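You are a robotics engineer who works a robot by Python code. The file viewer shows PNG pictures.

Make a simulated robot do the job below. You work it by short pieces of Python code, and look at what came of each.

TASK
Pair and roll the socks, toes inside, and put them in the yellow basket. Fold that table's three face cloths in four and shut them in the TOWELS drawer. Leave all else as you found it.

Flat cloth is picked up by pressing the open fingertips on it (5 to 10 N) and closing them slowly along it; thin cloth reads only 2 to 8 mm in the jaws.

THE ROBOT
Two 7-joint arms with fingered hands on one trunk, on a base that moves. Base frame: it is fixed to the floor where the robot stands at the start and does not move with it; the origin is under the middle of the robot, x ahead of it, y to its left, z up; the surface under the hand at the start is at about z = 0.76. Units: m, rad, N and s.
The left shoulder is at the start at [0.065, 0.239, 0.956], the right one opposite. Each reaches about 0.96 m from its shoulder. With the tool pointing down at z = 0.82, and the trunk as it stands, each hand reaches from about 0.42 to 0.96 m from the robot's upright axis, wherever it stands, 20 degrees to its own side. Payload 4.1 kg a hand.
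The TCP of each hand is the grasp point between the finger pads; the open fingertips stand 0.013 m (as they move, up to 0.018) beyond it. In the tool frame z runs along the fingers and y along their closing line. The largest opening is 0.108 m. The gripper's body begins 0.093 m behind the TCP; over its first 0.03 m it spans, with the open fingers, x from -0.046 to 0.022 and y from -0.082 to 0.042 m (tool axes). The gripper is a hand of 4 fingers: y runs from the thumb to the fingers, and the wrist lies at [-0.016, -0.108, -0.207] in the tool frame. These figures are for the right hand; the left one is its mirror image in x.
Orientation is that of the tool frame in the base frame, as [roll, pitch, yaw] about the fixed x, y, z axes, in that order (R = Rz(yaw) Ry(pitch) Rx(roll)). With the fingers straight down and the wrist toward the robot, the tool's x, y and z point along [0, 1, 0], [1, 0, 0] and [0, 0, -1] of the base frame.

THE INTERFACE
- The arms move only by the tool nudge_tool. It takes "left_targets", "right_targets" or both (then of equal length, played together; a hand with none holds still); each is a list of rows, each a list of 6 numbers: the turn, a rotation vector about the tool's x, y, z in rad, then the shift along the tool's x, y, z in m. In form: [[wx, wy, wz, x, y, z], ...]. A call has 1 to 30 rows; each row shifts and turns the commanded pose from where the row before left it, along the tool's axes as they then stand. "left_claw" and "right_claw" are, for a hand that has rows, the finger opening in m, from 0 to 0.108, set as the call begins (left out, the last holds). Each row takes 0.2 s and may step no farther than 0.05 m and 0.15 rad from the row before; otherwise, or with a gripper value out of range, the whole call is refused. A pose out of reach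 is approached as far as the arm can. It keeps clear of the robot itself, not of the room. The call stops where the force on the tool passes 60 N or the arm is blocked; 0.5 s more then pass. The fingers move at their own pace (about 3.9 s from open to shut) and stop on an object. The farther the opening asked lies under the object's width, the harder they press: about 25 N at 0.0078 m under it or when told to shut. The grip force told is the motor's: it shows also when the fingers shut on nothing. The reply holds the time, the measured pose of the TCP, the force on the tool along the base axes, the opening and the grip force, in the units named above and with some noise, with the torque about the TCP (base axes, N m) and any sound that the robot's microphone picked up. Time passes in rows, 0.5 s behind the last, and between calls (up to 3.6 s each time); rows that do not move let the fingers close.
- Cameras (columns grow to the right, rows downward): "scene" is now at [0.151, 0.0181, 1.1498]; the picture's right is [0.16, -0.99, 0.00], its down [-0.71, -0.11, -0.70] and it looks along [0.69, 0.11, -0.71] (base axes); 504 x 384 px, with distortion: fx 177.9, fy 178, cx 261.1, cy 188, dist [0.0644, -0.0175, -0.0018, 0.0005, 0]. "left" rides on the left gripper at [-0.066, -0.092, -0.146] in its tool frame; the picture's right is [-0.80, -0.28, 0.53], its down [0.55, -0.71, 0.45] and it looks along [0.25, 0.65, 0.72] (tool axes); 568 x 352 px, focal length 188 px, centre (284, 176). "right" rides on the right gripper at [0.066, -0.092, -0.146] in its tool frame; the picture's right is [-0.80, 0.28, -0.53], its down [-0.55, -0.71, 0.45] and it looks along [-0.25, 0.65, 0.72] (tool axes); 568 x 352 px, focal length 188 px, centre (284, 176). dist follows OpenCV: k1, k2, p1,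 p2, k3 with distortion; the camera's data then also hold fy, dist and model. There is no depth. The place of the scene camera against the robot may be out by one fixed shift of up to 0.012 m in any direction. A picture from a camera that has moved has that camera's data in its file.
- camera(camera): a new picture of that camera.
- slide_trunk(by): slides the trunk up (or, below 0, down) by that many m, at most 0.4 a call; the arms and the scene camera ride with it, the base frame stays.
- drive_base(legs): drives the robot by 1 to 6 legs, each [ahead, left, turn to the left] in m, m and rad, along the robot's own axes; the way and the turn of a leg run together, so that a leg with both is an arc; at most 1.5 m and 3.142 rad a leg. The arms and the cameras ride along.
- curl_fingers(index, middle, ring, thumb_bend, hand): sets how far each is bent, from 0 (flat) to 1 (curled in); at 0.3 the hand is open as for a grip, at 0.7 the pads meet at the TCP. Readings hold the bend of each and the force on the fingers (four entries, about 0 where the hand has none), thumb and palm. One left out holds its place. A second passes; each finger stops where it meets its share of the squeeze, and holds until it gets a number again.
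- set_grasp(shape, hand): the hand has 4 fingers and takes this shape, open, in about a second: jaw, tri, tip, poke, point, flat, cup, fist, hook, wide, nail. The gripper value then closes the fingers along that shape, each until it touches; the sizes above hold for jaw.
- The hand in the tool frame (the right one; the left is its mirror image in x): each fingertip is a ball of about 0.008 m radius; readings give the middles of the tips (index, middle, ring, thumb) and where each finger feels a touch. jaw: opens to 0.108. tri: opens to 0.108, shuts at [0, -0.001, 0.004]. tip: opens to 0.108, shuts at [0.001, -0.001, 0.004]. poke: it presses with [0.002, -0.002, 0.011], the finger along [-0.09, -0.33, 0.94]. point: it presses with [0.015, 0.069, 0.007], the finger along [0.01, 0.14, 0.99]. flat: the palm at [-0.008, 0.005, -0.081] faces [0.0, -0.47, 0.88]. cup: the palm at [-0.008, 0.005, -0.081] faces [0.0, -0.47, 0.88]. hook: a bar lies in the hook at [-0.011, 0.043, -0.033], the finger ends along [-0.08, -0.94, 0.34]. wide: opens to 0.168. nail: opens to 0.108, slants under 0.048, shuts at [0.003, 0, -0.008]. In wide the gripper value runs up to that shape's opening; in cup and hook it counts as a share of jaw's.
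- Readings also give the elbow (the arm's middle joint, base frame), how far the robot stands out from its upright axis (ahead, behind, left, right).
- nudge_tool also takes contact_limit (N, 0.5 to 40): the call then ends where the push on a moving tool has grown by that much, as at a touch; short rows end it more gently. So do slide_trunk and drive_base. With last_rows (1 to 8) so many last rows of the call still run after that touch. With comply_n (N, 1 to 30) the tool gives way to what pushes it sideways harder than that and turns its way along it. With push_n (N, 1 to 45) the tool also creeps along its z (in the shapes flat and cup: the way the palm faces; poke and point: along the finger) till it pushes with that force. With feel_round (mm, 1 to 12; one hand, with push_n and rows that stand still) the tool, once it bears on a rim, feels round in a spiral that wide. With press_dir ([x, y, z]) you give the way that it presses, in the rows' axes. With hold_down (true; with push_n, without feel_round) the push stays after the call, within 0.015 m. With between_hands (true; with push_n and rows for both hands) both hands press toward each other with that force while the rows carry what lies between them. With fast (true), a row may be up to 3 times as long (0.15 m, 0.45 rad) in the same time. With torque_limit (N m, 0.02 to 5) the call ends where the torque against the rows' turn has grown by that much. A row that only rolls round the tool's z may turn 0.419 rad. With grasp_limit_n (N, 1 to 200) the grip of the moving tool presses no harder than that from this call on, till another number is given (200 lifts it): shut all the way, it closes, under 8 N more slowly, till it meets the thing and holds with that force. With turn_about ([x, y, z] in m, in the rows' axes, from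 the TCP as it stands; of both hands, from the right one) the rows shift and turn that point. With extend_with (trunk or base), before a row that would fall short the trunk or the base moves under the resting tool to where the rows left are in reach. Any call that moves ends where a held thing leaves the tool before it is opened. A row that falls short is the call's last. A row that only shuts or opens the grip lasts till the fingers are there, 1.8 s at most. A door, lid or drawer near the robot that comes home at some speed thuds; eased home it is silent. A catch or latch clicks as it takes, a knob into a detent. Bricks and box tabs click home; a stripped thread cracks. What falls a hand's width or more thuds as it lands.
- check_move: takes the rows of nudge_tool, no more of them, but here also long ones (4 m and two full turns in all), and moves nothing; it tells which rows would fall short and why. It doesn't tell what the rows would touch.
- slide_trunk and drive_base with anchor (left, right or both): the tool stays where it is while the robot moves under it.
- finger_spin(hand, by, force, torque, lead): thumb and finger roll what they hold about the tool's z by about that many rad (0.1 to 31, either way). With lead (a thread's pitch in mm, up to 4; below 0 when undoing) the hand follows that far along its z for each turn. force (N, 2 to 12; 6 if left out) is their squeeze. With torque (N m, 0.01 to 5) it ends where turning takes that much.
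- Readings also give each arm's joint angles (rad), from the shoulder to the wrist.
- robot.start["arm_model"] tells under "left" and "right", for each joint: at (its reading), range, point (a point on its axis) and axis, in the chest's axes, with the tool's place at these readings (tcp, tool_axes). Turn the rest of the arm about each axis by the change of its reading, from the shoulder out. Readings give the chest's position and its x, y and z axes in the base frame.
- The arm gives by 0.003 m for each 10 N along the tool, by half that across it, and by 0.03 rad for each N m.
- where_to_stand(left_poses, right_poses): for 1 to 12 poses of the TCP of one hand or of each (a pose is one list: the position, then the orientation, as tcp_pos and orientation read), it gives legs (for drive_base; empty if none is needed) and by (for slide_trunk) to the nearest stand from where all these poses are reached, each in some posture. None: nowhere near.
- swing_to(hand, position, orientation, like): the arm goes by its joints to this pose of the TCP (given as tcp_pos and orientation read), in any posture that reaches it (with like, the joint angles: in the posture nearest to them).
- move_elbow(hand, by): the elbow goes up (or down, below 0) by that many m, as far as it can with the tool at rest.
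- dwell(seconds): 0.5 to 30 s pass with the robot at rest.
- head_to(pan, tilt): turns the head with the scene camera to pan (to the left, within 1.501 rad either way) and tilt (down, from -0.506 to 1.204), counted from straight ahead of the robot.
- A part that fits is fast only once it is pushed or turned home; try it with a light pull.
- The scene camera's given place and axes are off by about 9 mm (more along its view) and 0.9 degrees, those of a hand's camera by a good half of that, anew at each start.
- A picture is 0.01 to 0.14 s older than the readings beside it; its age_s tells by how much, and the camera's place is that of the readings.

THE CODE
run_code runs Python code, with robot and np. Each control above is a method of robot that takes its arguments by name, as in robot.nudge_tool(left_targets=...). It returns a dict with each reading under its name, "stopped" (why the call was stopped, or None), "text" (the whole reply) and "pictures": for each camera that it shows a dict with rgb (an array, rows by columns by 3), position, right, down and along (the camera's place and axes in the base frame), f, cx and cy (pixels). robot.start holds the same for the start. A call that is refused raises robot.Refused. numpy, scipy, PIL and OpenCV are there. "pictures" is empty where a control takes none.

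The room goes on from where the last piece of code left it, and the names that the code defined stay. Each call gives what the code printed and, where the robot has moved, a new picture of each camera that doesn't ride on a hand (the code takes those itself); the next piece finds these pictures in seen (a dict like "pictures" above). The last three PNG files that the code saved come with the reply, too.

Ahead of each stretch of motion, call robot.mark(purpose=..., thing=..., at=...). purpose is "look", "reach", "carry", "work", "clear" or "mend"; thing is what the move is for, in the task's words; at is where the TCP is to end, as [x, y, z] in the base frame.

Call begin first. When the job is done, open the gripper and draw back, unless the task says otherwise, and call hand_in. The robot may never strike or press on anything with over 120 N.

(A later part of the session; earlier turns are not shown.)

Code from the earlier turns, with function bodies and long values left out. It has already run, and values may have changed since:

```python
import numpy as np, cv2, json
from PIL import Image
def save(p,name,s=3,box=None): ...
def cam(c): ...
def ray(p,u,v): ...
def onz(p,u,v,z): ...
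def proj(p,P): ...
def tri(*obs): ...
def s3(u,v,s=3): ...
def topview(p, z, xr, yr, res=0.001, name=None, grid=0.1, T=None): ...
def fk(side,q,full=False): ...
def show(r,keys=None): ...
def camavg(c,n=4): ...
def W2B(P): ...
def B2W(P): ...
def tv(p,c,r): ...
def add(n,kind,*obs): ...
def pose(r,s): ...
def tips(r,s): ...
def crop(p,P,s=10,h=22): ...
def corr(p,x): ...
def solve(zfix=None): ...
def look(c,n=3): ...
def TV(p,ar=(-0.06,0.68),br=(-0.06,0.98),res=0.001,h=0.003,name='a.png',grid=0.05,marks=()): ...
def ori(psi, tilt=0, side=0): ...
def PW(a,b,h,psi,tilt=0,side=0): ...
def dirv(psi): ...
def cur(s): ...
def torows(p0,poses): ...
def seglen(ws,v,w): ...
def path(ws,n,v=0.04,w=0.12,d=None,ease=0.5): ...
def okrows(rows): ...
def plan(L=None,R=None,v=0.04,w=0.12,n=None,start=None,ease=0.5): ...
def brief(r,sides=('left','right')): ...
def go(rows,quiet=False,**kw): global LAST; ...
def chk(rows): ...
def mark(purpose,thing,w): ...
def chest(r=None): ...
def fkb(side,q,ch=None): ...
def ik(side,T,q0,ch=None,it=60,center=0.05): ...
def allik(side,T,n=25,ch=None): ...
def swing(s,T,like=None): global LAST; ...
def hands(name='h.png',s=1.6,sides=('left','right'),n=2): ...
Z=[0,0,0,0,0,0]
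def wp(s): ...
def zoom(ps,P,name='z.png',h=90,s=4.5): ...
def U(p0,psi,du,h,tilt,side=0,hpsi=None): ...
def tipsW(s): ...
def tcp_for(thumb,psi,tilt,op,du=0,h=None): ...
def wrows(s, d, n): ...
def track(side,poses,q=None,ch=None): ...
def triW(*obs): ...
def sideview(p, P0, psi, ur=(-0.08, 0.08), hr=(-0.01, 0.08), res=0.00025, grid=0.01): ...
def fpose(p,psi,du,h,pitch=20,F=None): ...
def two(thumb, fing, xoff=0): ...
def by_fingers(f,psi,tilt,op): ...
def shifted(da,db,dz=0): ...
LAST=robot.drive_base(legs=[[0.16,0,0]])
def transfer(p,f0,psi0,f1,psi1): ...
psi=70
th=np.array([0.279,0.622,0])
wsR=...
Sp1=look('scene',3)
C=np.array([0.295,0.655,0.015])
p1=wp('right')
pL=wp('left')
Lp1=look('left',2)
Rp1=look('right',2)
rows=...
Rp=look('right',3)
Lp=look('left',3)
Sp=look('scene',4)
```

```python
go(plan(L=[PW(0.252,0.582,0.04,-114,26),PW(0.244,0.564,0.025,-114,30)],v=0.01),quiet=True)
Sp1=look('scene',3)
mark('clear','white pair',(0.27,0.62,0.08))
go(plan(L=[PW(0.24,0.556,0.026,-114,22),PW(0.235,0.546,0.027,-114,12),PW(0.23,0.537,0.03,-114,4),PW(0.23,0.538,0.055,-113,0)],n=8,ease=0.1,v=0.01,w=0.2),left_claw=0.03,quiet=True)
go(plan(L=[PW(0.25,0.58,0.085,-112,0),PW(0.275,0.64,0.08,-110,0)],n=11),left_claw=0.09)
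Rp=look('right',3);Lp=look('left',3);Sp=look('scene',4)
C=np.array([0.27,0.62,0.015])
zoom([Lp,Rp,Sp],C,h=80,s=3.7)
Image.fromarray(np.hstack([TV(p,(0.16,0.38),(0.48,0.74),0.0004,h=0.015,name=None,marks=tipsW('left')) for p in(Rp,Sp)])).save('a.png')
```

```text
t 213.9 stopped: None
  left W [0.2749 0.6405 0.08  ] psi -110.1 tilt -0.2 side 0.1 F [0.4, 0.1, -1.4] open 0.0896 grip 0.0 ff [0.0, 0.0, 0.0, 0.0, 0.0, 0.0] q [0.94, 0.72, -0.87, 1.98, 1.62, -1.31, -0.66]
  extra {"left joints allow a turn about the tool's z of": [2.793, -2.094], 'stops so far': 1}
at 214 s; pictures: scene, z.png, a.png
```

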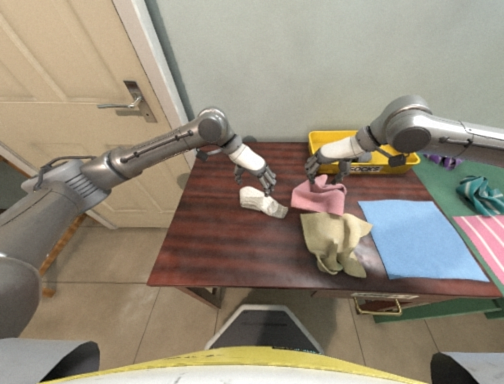

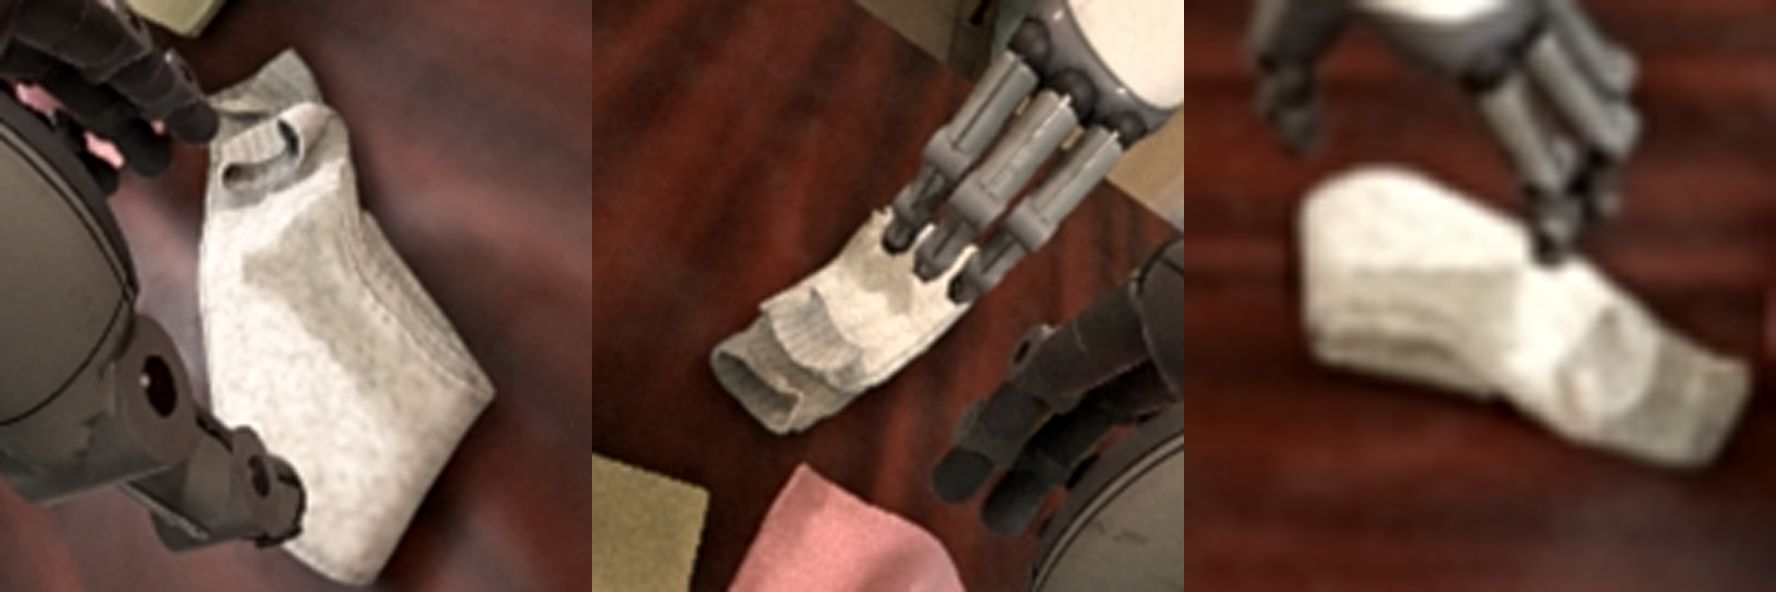

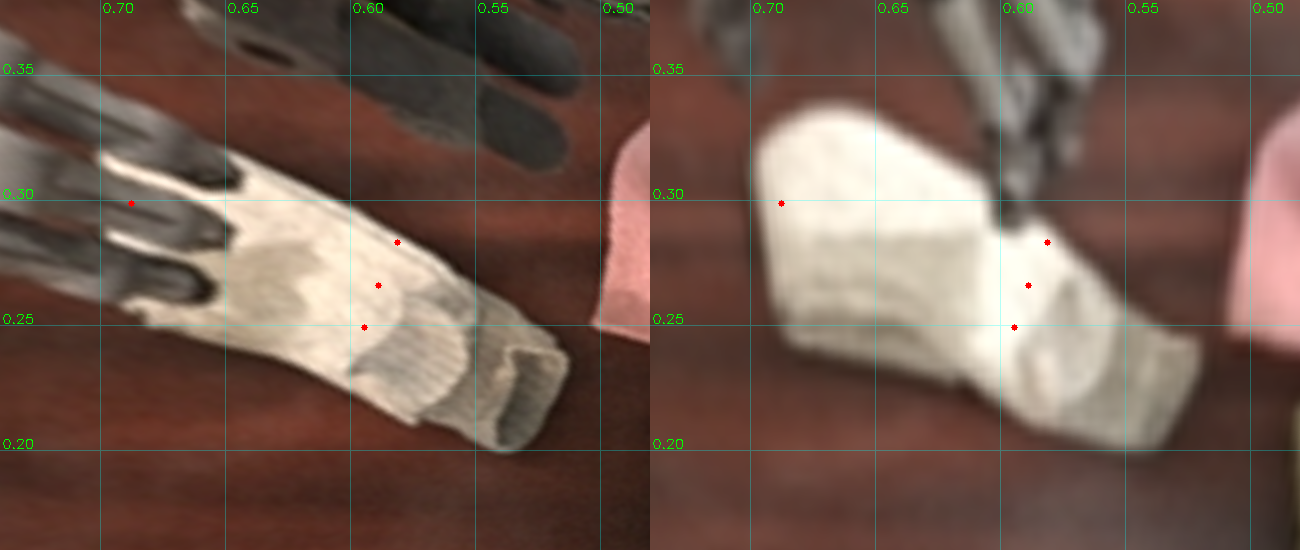

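```python
G,og=two((0.292,0.703,0.016),(0.263,0.603,0.020),xoff=0.004);print(og)
mark('reach','white pair',B2W(G[0]))
go(plan(L=[(G[0]+[0,0,0.03],G[1]),G],v=0.014),quiet=True); print(tipsW('left').round(3))
mark('work','white pair',B2W(G[0]))
go(dict(left_targets=[Z]*10),left_claw=0.032,quiet=True); print(tipsW('left').round(3),LAST['left_opening'])
Lp1=look('left',2);Sp1=look('scene',3)
p1=wp('left')
rows=plan(L=[PW(p1[0],p1[1]+0.008,0.05,-104,-7),PW(0.272,0.70,0.09,-99,-22),PW(0.27,0.735,0.11,-95,-35)],v=0.018,w=0.1)
chk(rows);go(rows)
Rp=look('right',3);Lp=look('left',3);Sp=look('scene',4)
zoom([Lp1,Sp1],p1,'z1.png',h=70,s=4.3);zoom([Lp,Rp,Sp],wp('left')-[0,0,0.03],h=70,s=4.3)
```

```text
0.08819692893746915
[[0.252 0.606 0.019]
 [0.269 0.602 0.019]
 [0.287 0.596 0.022]
 [0.295 0.703 0.016]]
[[0.26  0.641 0.018]
 [0.279 0.633 0.019]
 [0.296 0.635 0.022]
 [0.28  0.673 0.019]] 0.022
8 rows: every row is in reach
left fingertips at the last pose, as now bent (base frame): [[0.977, 0.788, 0.894], [0.995, 0.782, 0.896], [1.013, 0.784, 0.895], [0.995, 0.816, 0.875]]
t 220.8 stopped: None
  left W [0.2704 0.7365 0.1092] psi -95.2 tilt -35.2 side 0.1 F [0.0, 0.3, -1.0] open 0.022 grip 0.8 ff [0.1, 0.1, 0.1, 0.0, 0.1, 0.0] q [0.5, 0.91, -0.41, 1.94, 2.12, -1.12, -1.03]
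  extra {"left joints allow a turn about the tool's z of": [2.618, -0.698], 'stops so far': 1}
at 221 s; pictures: scene, z1.png, z.png
```

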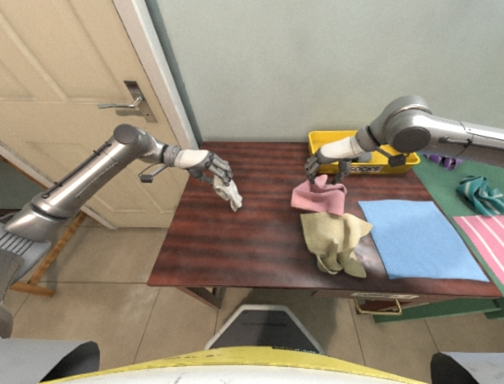

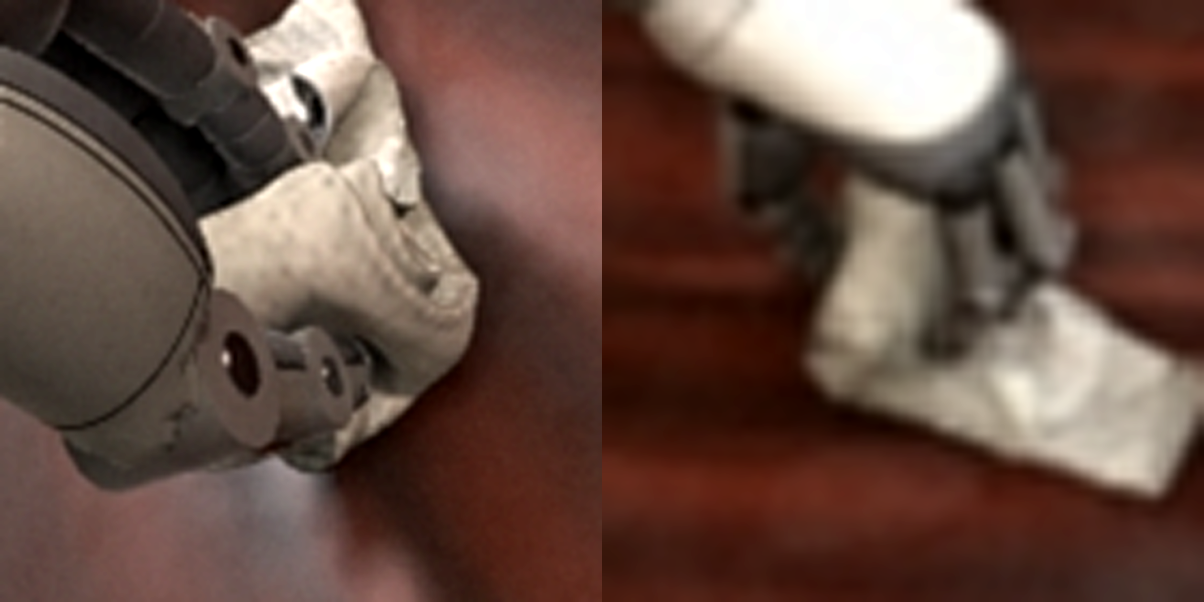

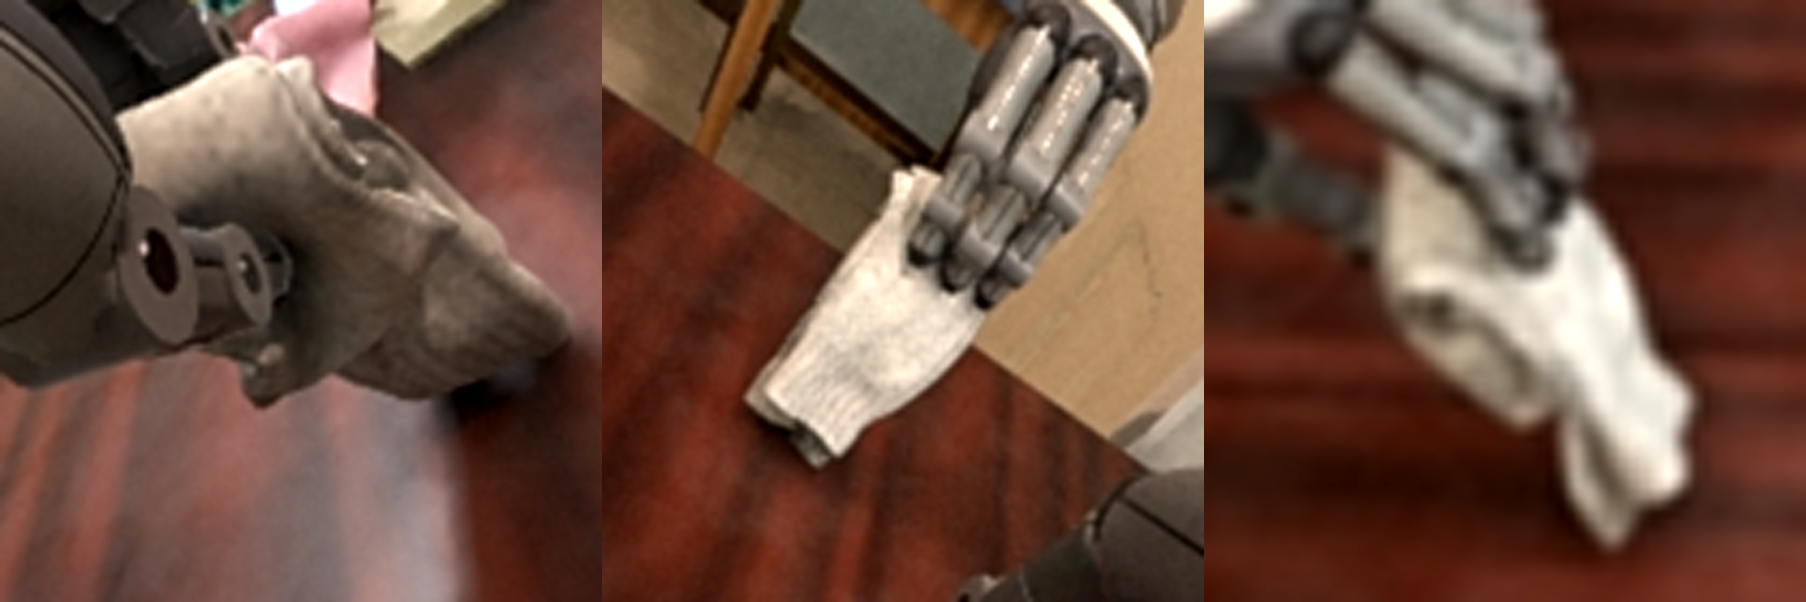

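```python
rows=plan(L=[PW(0.268,0.715,0.093,-95,-35),PW(0.265,0.68,0.074,-95,-35),PW(0.262,0.645,0.054,-95,-36),PW(0.26,0.618,0.038,-95,-38)],v=0.013,w=0.1)
chk(rows);go(rows)
Rp=look('right',3);Lp=look('left',3);Sp=look('scene',4)
zoom([Lp,Rp,Sp],wp('left')-[0,0,0.01],h=70,s=4.3)
```

```text
11 rows: every row is in reach
left fingertips at the last pose, as now bent (base frame): [[0.948, 0.673, 0.823], [0.966, 0.667, 0.825], [0.984, 0.67, 0.825], [0.965, 0.699, 0.803]]
t 227.7 stopped: None
  left W [0.2598 0.6166 0.0377] psi -94.6 tilt -38.0 side -0.3 F [0.8, 1.1, -1.2] open 0.022 grip 0.9 ff [0.1, 0.1, 0.0, 0.0, 0.0, 0.1] q [0.5, 0.68, -0.62, 1.91, 1.89, -0.94, -1.01]
  extra {"left joints allow a turn about the tool's z of": [2.793, -2.443], 'stops so far': 1}
at 228 s; pictures: scene, z.png
```

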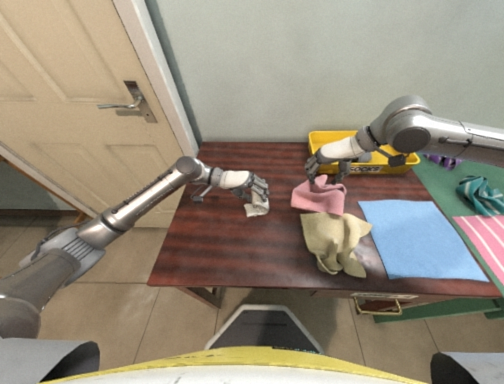

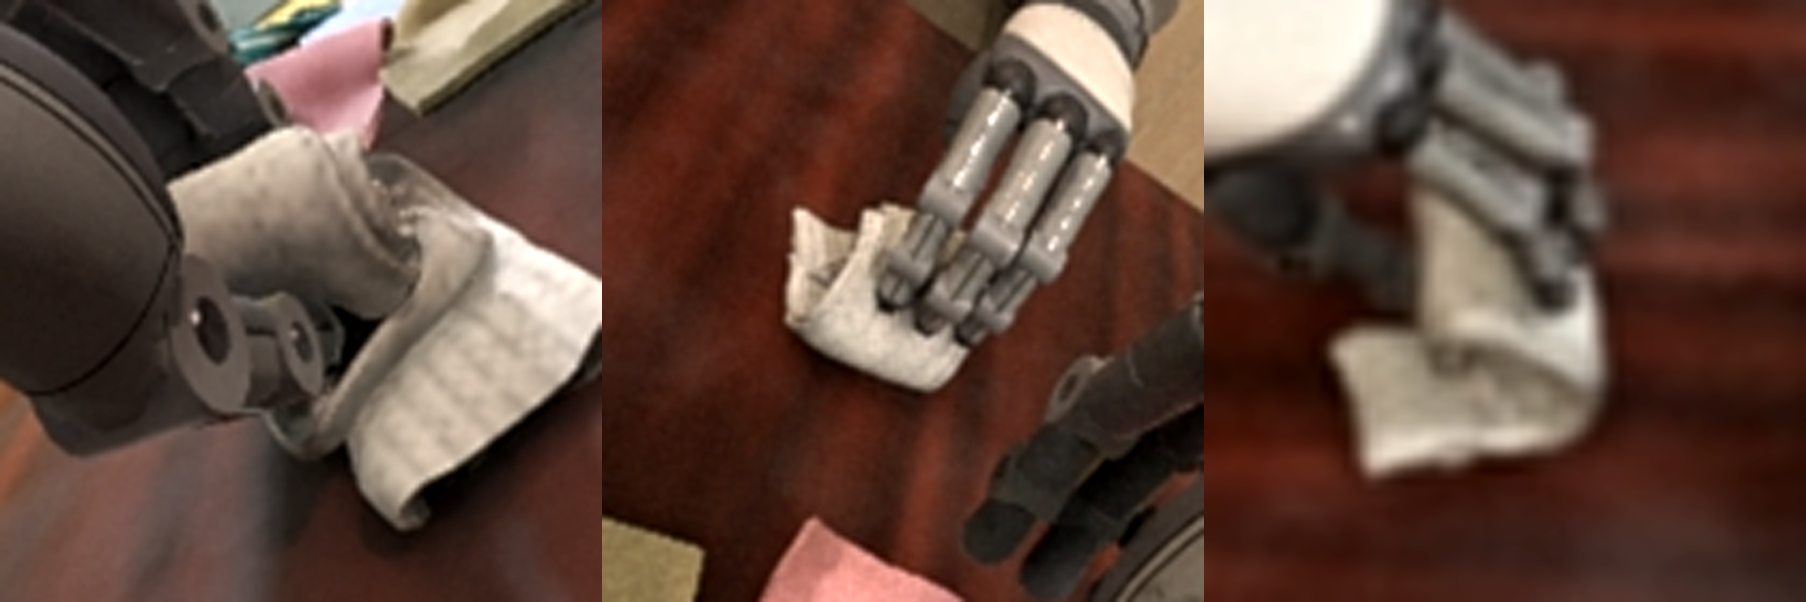

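```python
go(plan(L=[PW(0.252,0.615,0.048,-90,-38),PW(0.238,0.616,0.046,-82,-38),PW(0.236,0.618,0.034,-80,-38)],v=0.008,w=0.08),quiet=True)
Lp1=look('left',2);Sp1=look('scene',3);Rp1=look('right',2)
C=np.array([0.235,0.63,0.02])
zoom([Lp1,Rp1,Sp1],C,'z1.png',h=70,s=4.3)
```

```text
at 230 s; pictures: scene, z1.png
```

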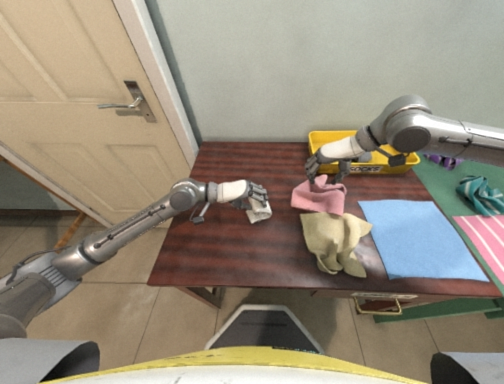

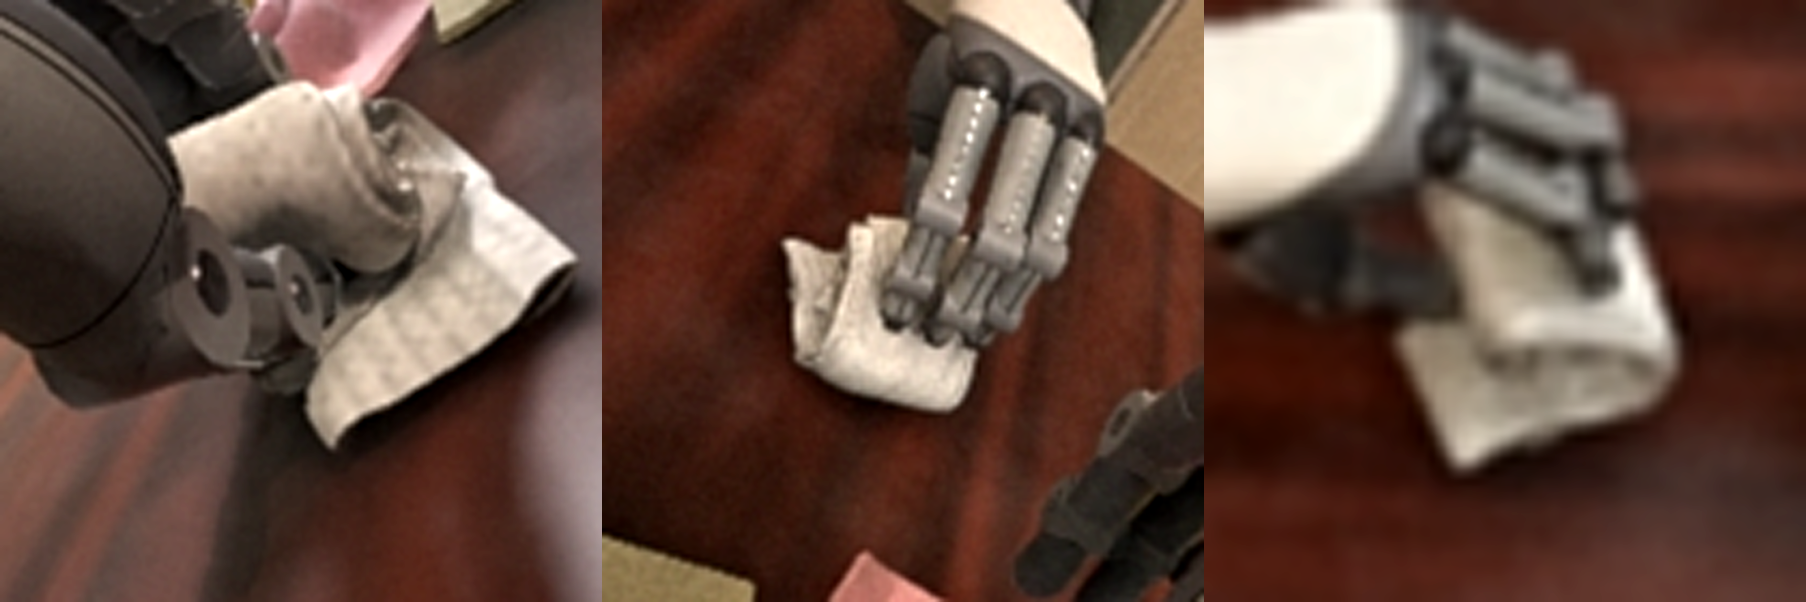

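```python
t=tipsW('left'); print(t.round(3)); f=(t[0]+t[1])/2; u=dirv(100); nr=dirv(190)
ws=[by_fingers(f+u*0.005+nr*0.002+[0,0,0.001],-80,-27,0.036),by_fingers(f+u*0.012+nr*0.005,-80,-19,0.052),by_fingers(f+u*0.016+nr*0.007+[0,0,0.004],-80,-13,0.064),by_fingers(f+u*0.018+nr*0.007+[0,0,0.04],-80,-8,0.064)]
mark('clear','white pair',(0.24,0.82,0.13))
go(plan(L=ws,n=9,ease=0.1,v=0.01,w=0.15),left_claw=0.064,quiet=True)
go(plan(L=[PW(0.235,0.73,0.115,-76,0),PW(0.25,0.82,0.13,-72,0)],v=0.035))
Rp=look('right',3);Lp=look('left',3);Sp=look('scene',4)
zoom([Lp,Rp,Sp],C,h=50,s=6)
Image.fromarray(np.hstack([TV(p,(0.14,0.34),(0.53,0.73),0.0004,h=0.02,name=None) for p in(Lp,Rp,Sp)])).save('a.png')
```

```text
[[0.229 0.601 0.041]
 [0.249 0.603 0.043]
 [0.264 0.614 0.042]
 [0.234 0.632 0.02 ]]
t 233.8 stopped: None
  left W [0.2507 0.8207 0.1297] psi -72.4 tilt -0.4 side -0.3 F [0.7, -0.3, -1.4] open 0.0655 grip 0.2 ff [0.1, 0.1, 0.1, 0.0, 0.0, 0.1] q [0.59, 1.21, -0.53, 2.32, 1.53, -1.14, -0.2]
  extra {"left joints allow a turn about the tool's z of": [3.316, -0.698], 'stops so far': 1}
at 234 s; pictures: scene, z.png, a.png
```

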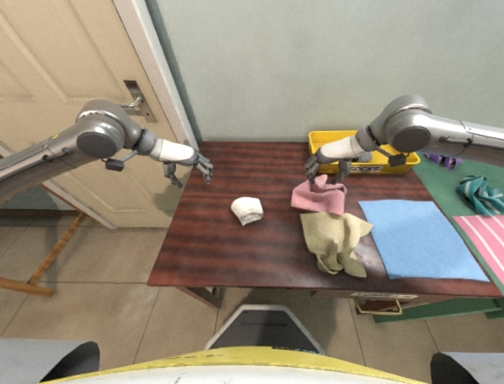

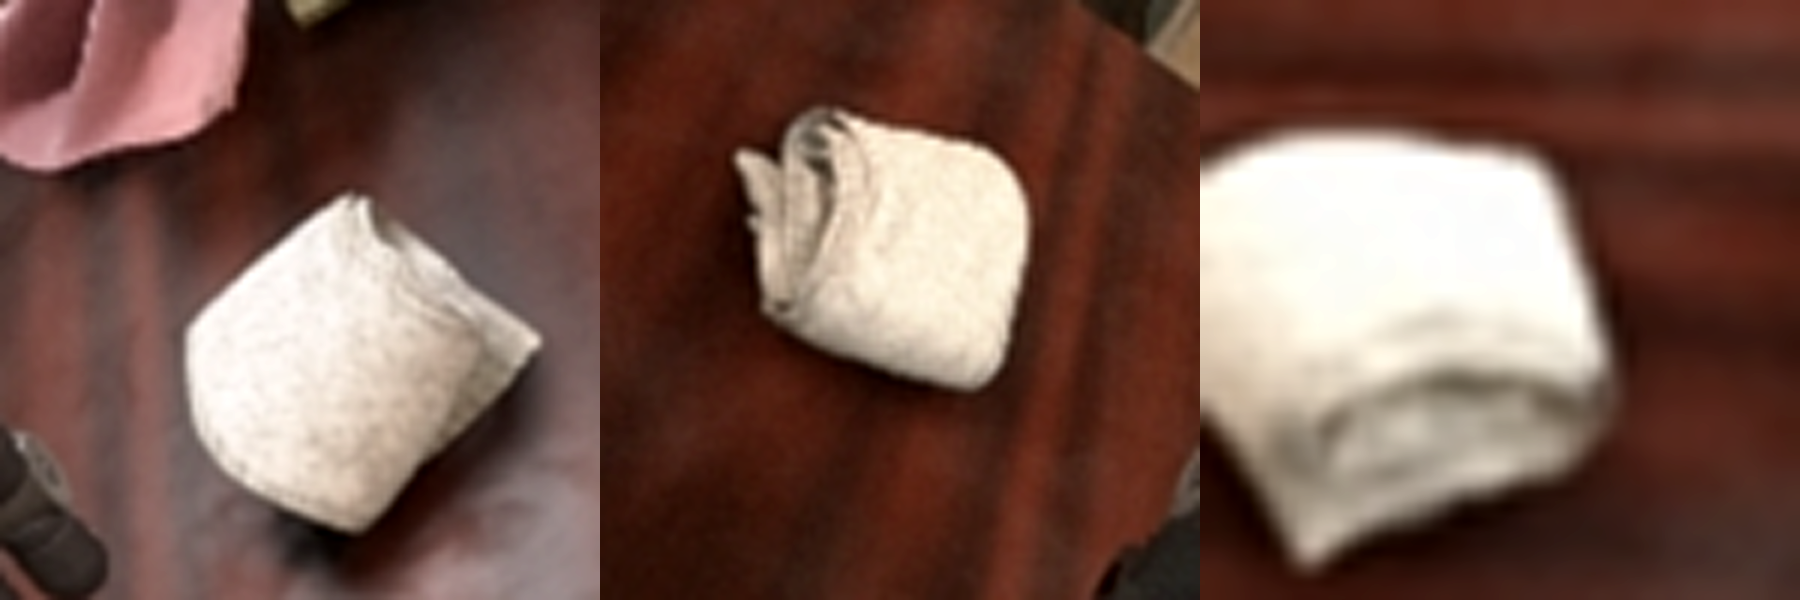

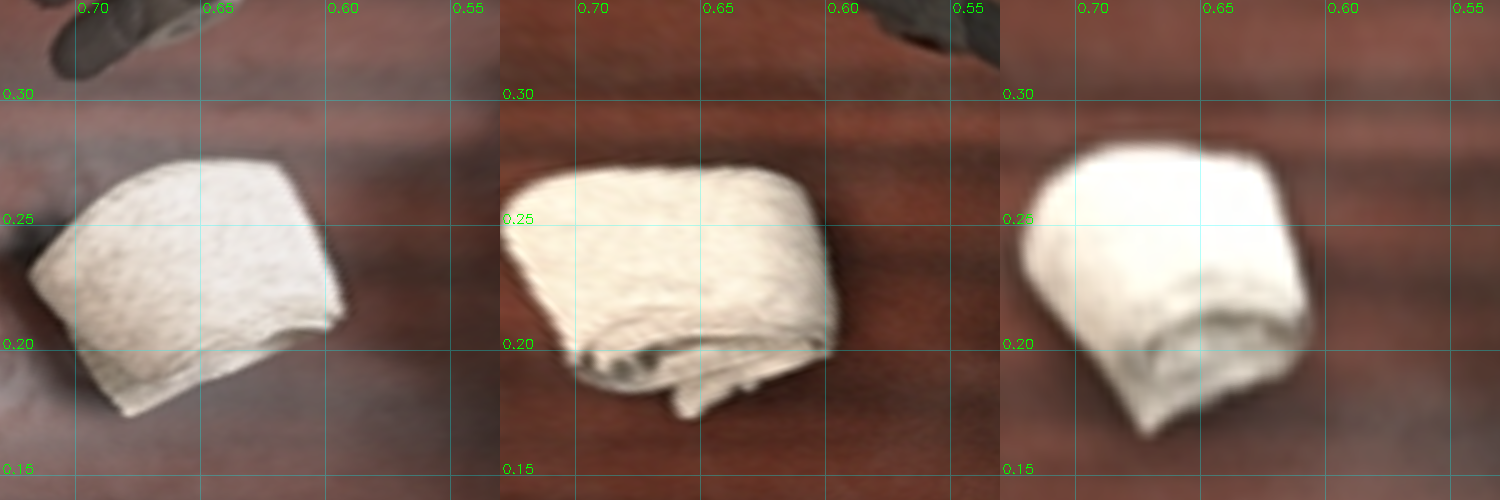

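```python
G,og=two((0.243,0.597,0.015),(0.196,0.706,0.0112),xoff=-0.003);print(og,B2W(G[0]))
mark('reach','white roll',B2W(G[0]))
rows=plan(R=[PW(0.235,0.58,0.11,102,0),(G[0]+[0,0,0.05],G[1]),G],v=0.025)
chk(rows);go(rows,right_claw=0.104); print(tipsW('right').round(3))
Rp1=look('right',3);Lp1=look('left',2)
zoom([Lp1,Rp1],[0.22,0.65,0.02],'z1.png',h=80,s=4.5)
```

```text
0.10276211517146364 [0.21670084 0.65041498 0.01659821]
12 rows: every row is in reach
right fingertips at the last pose, as now bent (base frame): [[0.907, 0.755, 0.79], [0.925, 0.76, 0.79], [0.942, 0.765, 0.795], [0.934, 0.699, 0.794]]
t 237.1 stopped: None
  right W [0.2162 0.6508 0.0174] psi 113.1 tilt 2.0 side 0.3 F [0.6, -2.2, -1.6] open 0.1032 grip 0.0 ff [0.1, 0.1, 0.0, 0.0, 0.0, 0.1] q [1.06, 0.6, -1.24, 2.01, 1.45, -1.06, -0.47]
  extra {"right joints allow a turn about the tool's z of": [1.92, -1.745], 'stops so far': 1}
[[0.184 0.702 0.011]
 [0.202 0.708 0.012]
 [0.218 0.716 0.015]
 [0.246 0.599 0.016]]
at 237 s; pictures: scene, z1.png
```

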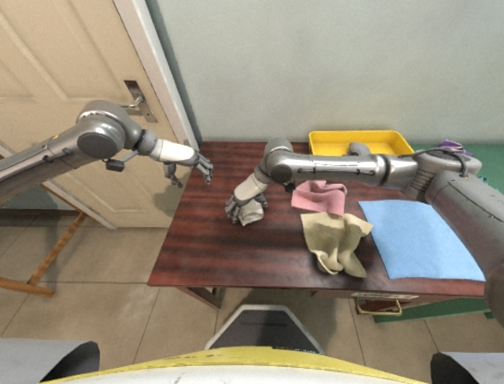

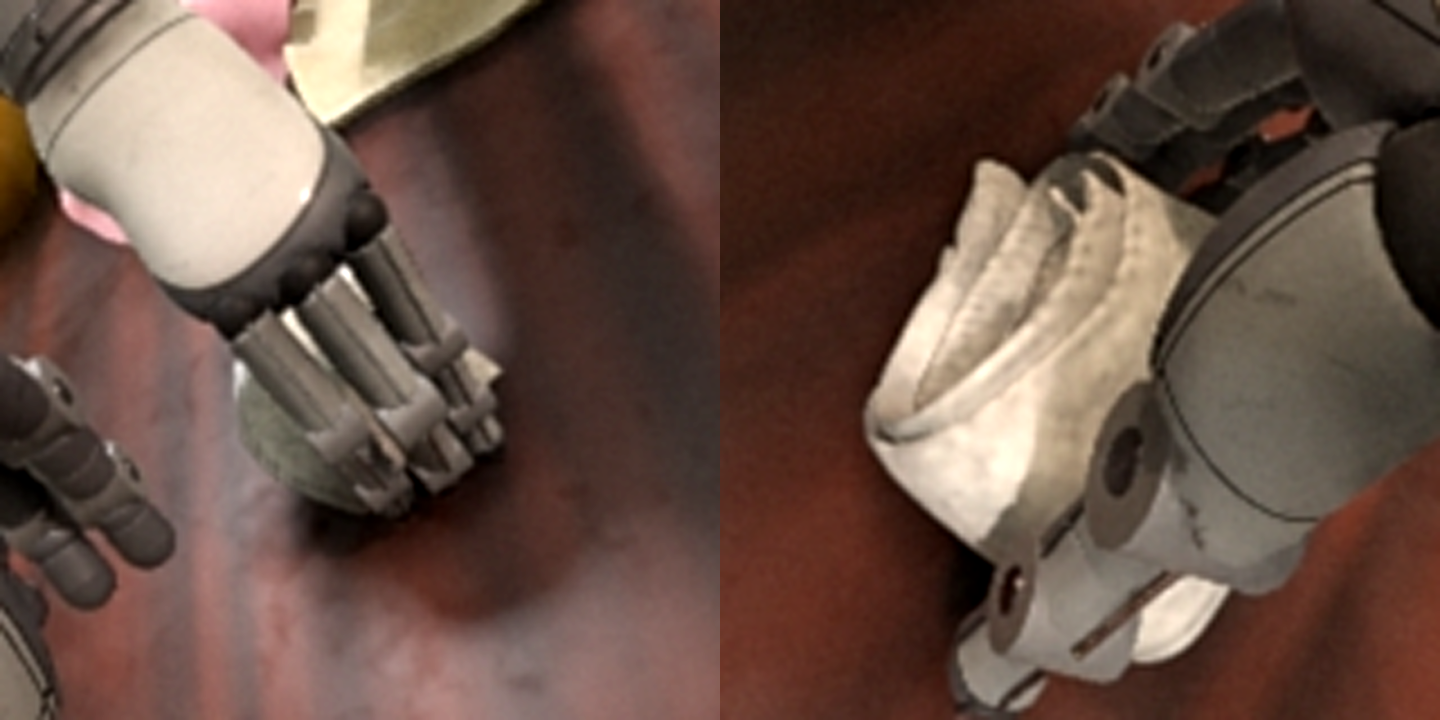

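```python
go(dict(right_targets=[Z]*11),right_claw=0.042,quiet=True); print(tipsW('right').round(3),LAST['right_opening'],LAST['right_grasp_force'])
Rp1=look('right',3);Sp1=look('scene',3)
p1=wp('right')
mark('carry','white roll',(0.51,0.315,0.03))
go(plan(R=[PW(p1[0],p1[1],0.06,112,2),PW(0.28,0.57,0.13,100,4)],v=0.03))
Rp=look('right',3);Lp=look('left',3);Sp=look('scene',4)
zoom([Rp1,Sp1],p1,'z1.png',h=70,s=4.3);zoom([Lp,Rp,Sp],wp('right'),h=60,s=5)
TV(Sp,(0.38,0.66),(0.0,0.45),0.0005,h=0.03);
```

```text
[[0.202 0.665 0.013]
 [0.218 0.672 0.013]
 [0.235 0.674 0.016]
 [0.226 0.632 0.015]] 0.0241 0.5
t 242.8 stopped: None
  right W [0.2801 0.5699 0.1303] psi 100.5 tilt 3.8 side -0.1 F [-0.6, -1.3, -0.2] open 0.0241 grip 0.2 ff [0.0, 0.1, 0.0, 0.0, 0.0, 0.1] q [1.16, 0.83, -1.05, 2.06, 1.63, -1.15, -0.36]
  extra {"right joints allow a turn about the tool's z of": [2.793, -2.967], 'stops so far': 1}
at 243 s; pictures: scene, z1.png, z.png, a.png
```

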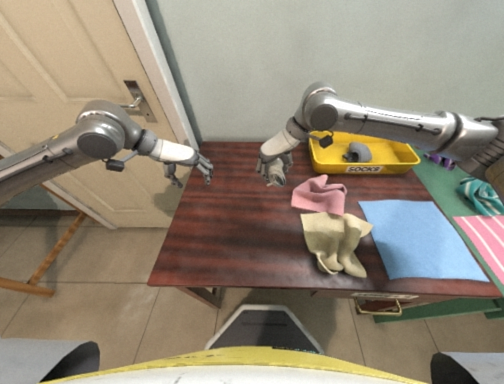

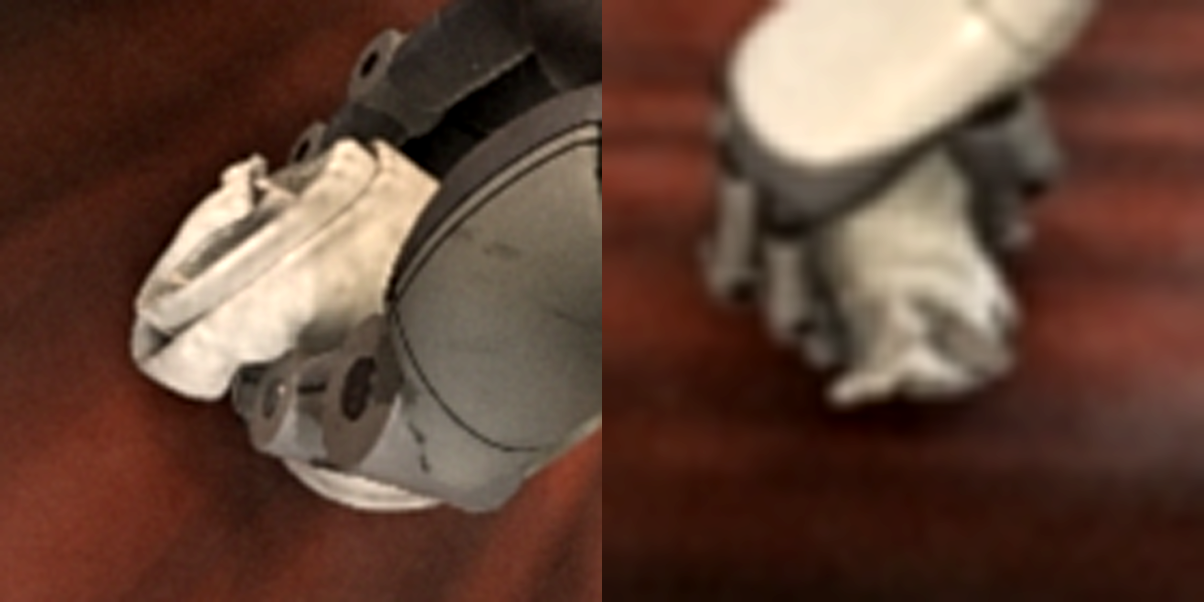

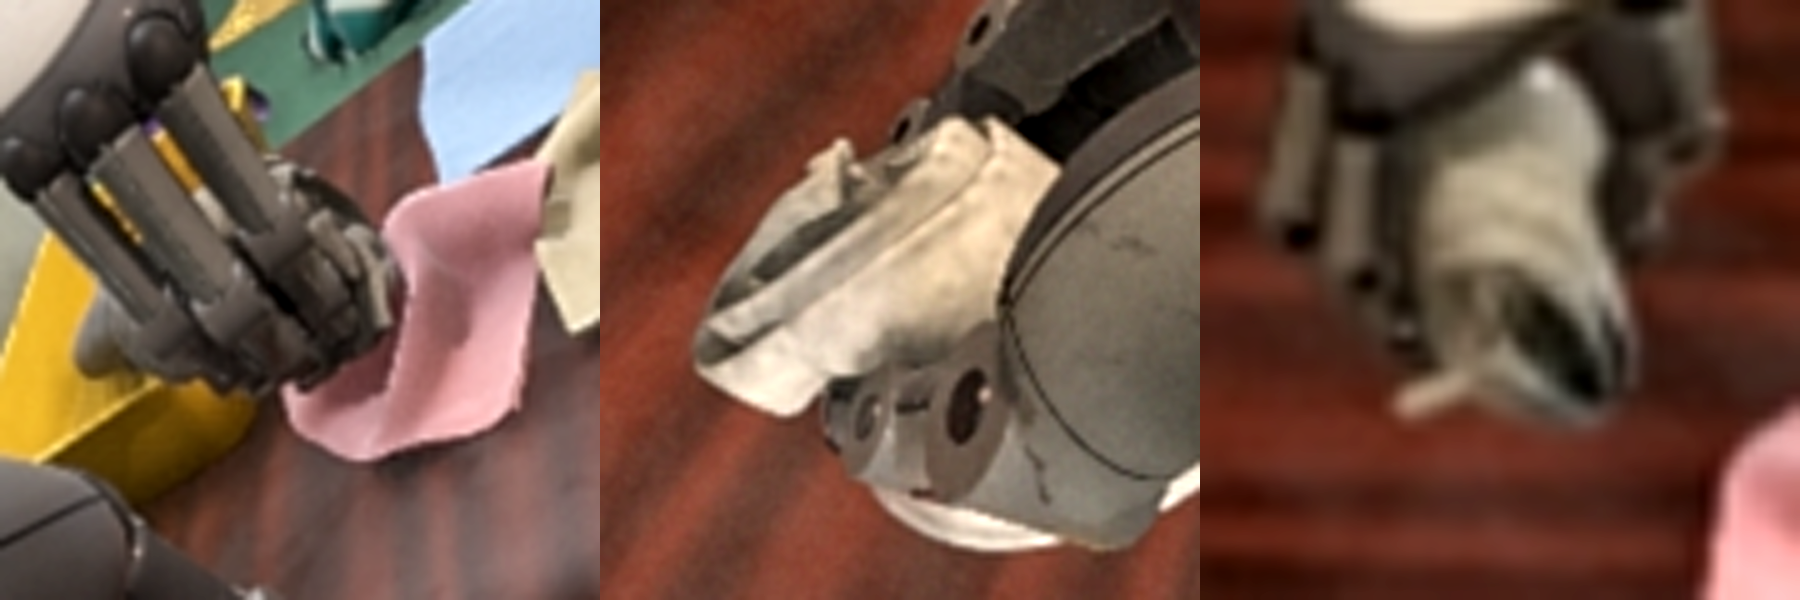

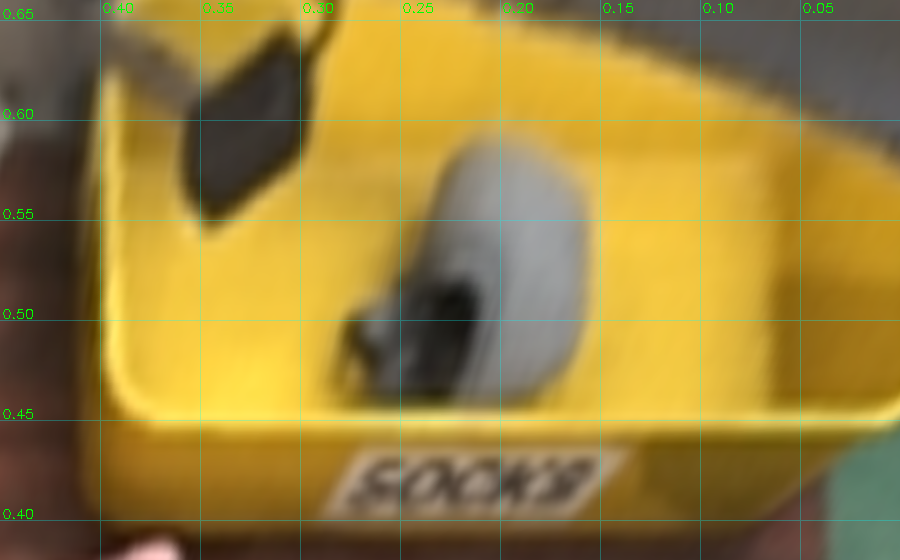

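```python
rows=plan(R=[PW(0.42,0.42,0.145,55,8),PW(0.50,0.336,0.105,15,12),PW(0.508,0.332,0.05,10,14),PW(0.508,0.332,0.027,10,14)],v=0.028)
chk(rows);go(rows); print(tipsW('right').round(3))
Rp=look('right',3);Lp=look('left',3);Sp=look('scene',4)
zoom([Lp,Rp,Sp],wp('right'),h=70,s=4.3)
```

```text
17 rows: every row is in reach
right fingertips at the last pose, as now bent (base frame): [[1.174, 0.373, 0.797], [1.176, 0.355, 0.797], [1.172, 0.338, 0.801], [1.137, 0.364, 0.807]]
t 247.0 stopped: None
  right W [0.5076 0.3308 0.0262] psi 9.6 tilt 14.1 side -0.1 F [-1.0, 0.1, -2.1] open 0.0241 grip 0.7 ff [0.0, 0.0, 0.0, 0.1, 0.1, 0.1] q [1.08, 0.86, -1.16, 1.41, 1.11, -1.09, 0.66]
  extra {"right joints allow a turn about the tool's z of": [1.745, -1.047], 'stops so far': 1}
[[0.523 0.341 0.018]
 [0.527 0.324 0.018]
 [0.525 0.307 0.022]
 [0.487 0.326 0.028]]
at 248 s; pictures: scene, z.png
```

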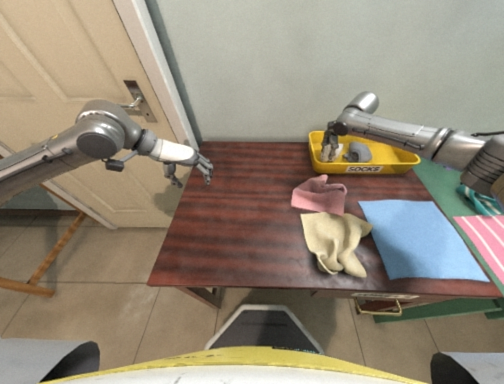

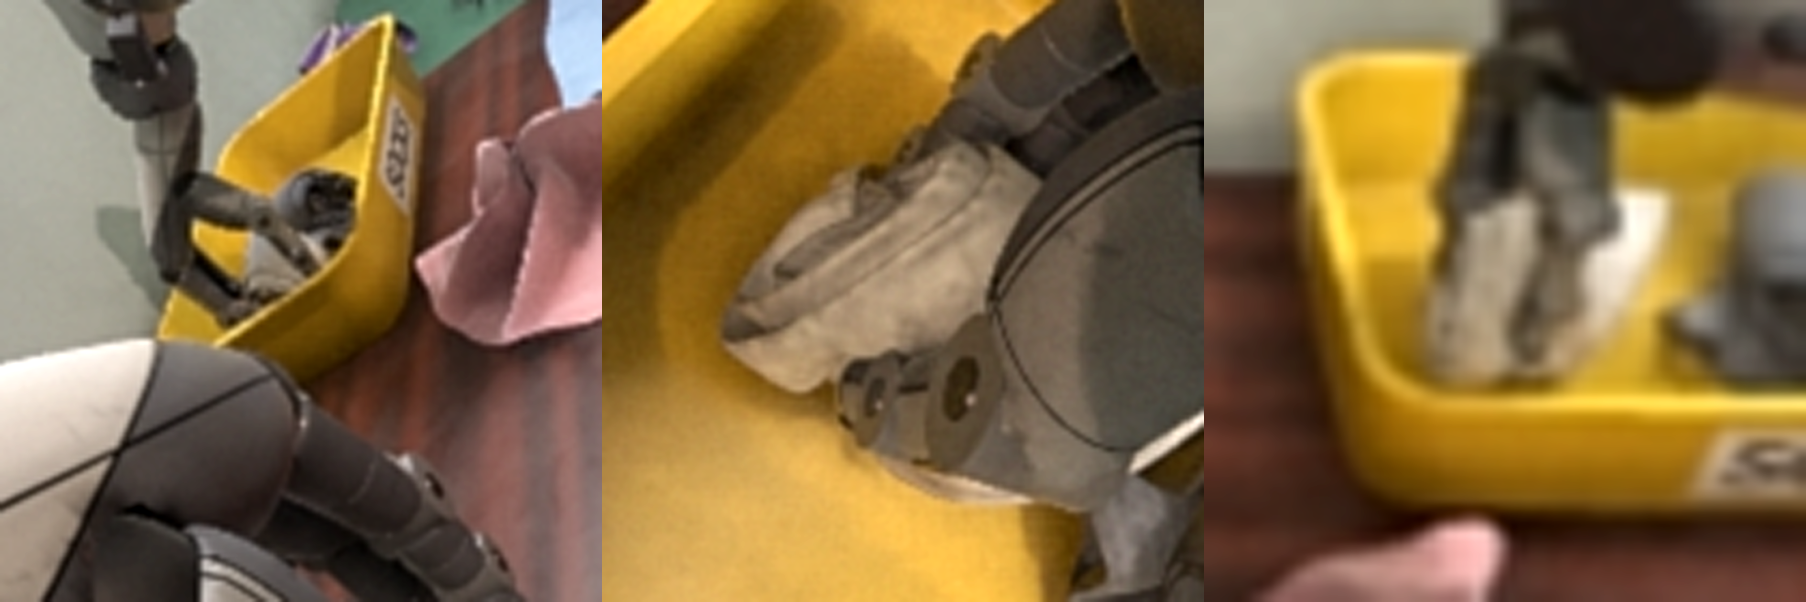

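```python
t=tipsW('right'); f=(t[0]+t[1])/2; u=dirv(10)
mark('clear','white roll',(0.47,0.27,0.15))
ws=[by_fingers(f+u*0.012,10,11,0.042),by_fingers(f+u*0.028+[0,0,0.001],10,8,0.065),by_fingers(f+u*0.042+[0,0,0.004],10,6,0.088)]
go(plan(R=ws,n=12,ease=0,v=0.01,w=0.3),right_claw=0.088,quiet=True)
p1=wp('right')
go(plan(R=[PW(p1[0],p1[1],0.095,10,5),PW(0.46,0.26,0.15,10,0)],v=0.025))
Rp=look('right',4);Lp=look('left',4);Sp=look('scene',4)
zoom([Lp,Rp,Sp],[0.515,0.28,0.03],h=70,s=4.3)
TV(Sp,(-0.05,0.5),(-0.08,0.6),0.0007,h=0.008);
```

```text
t 252.7 stopped: None
  right W [0.4593 0.2594 0.1497] psi 9.8 tilt -0.4 side -0.1 F [-2.6, -1.4, -1.7] open 0.0876 grip 0.1 ff [0.1, 0.0, 0.1, 0.0, 0.0, 0.1] q [0.99, 1.24, -1.01, 1.86, 1.03, -1.0, 0.79]
  extra {"right joints allow a turn about the tool's z of": [3.142, -2.269], 'stops so far': 1}
at 253 s; pictures: scene, z.png, a.png
```

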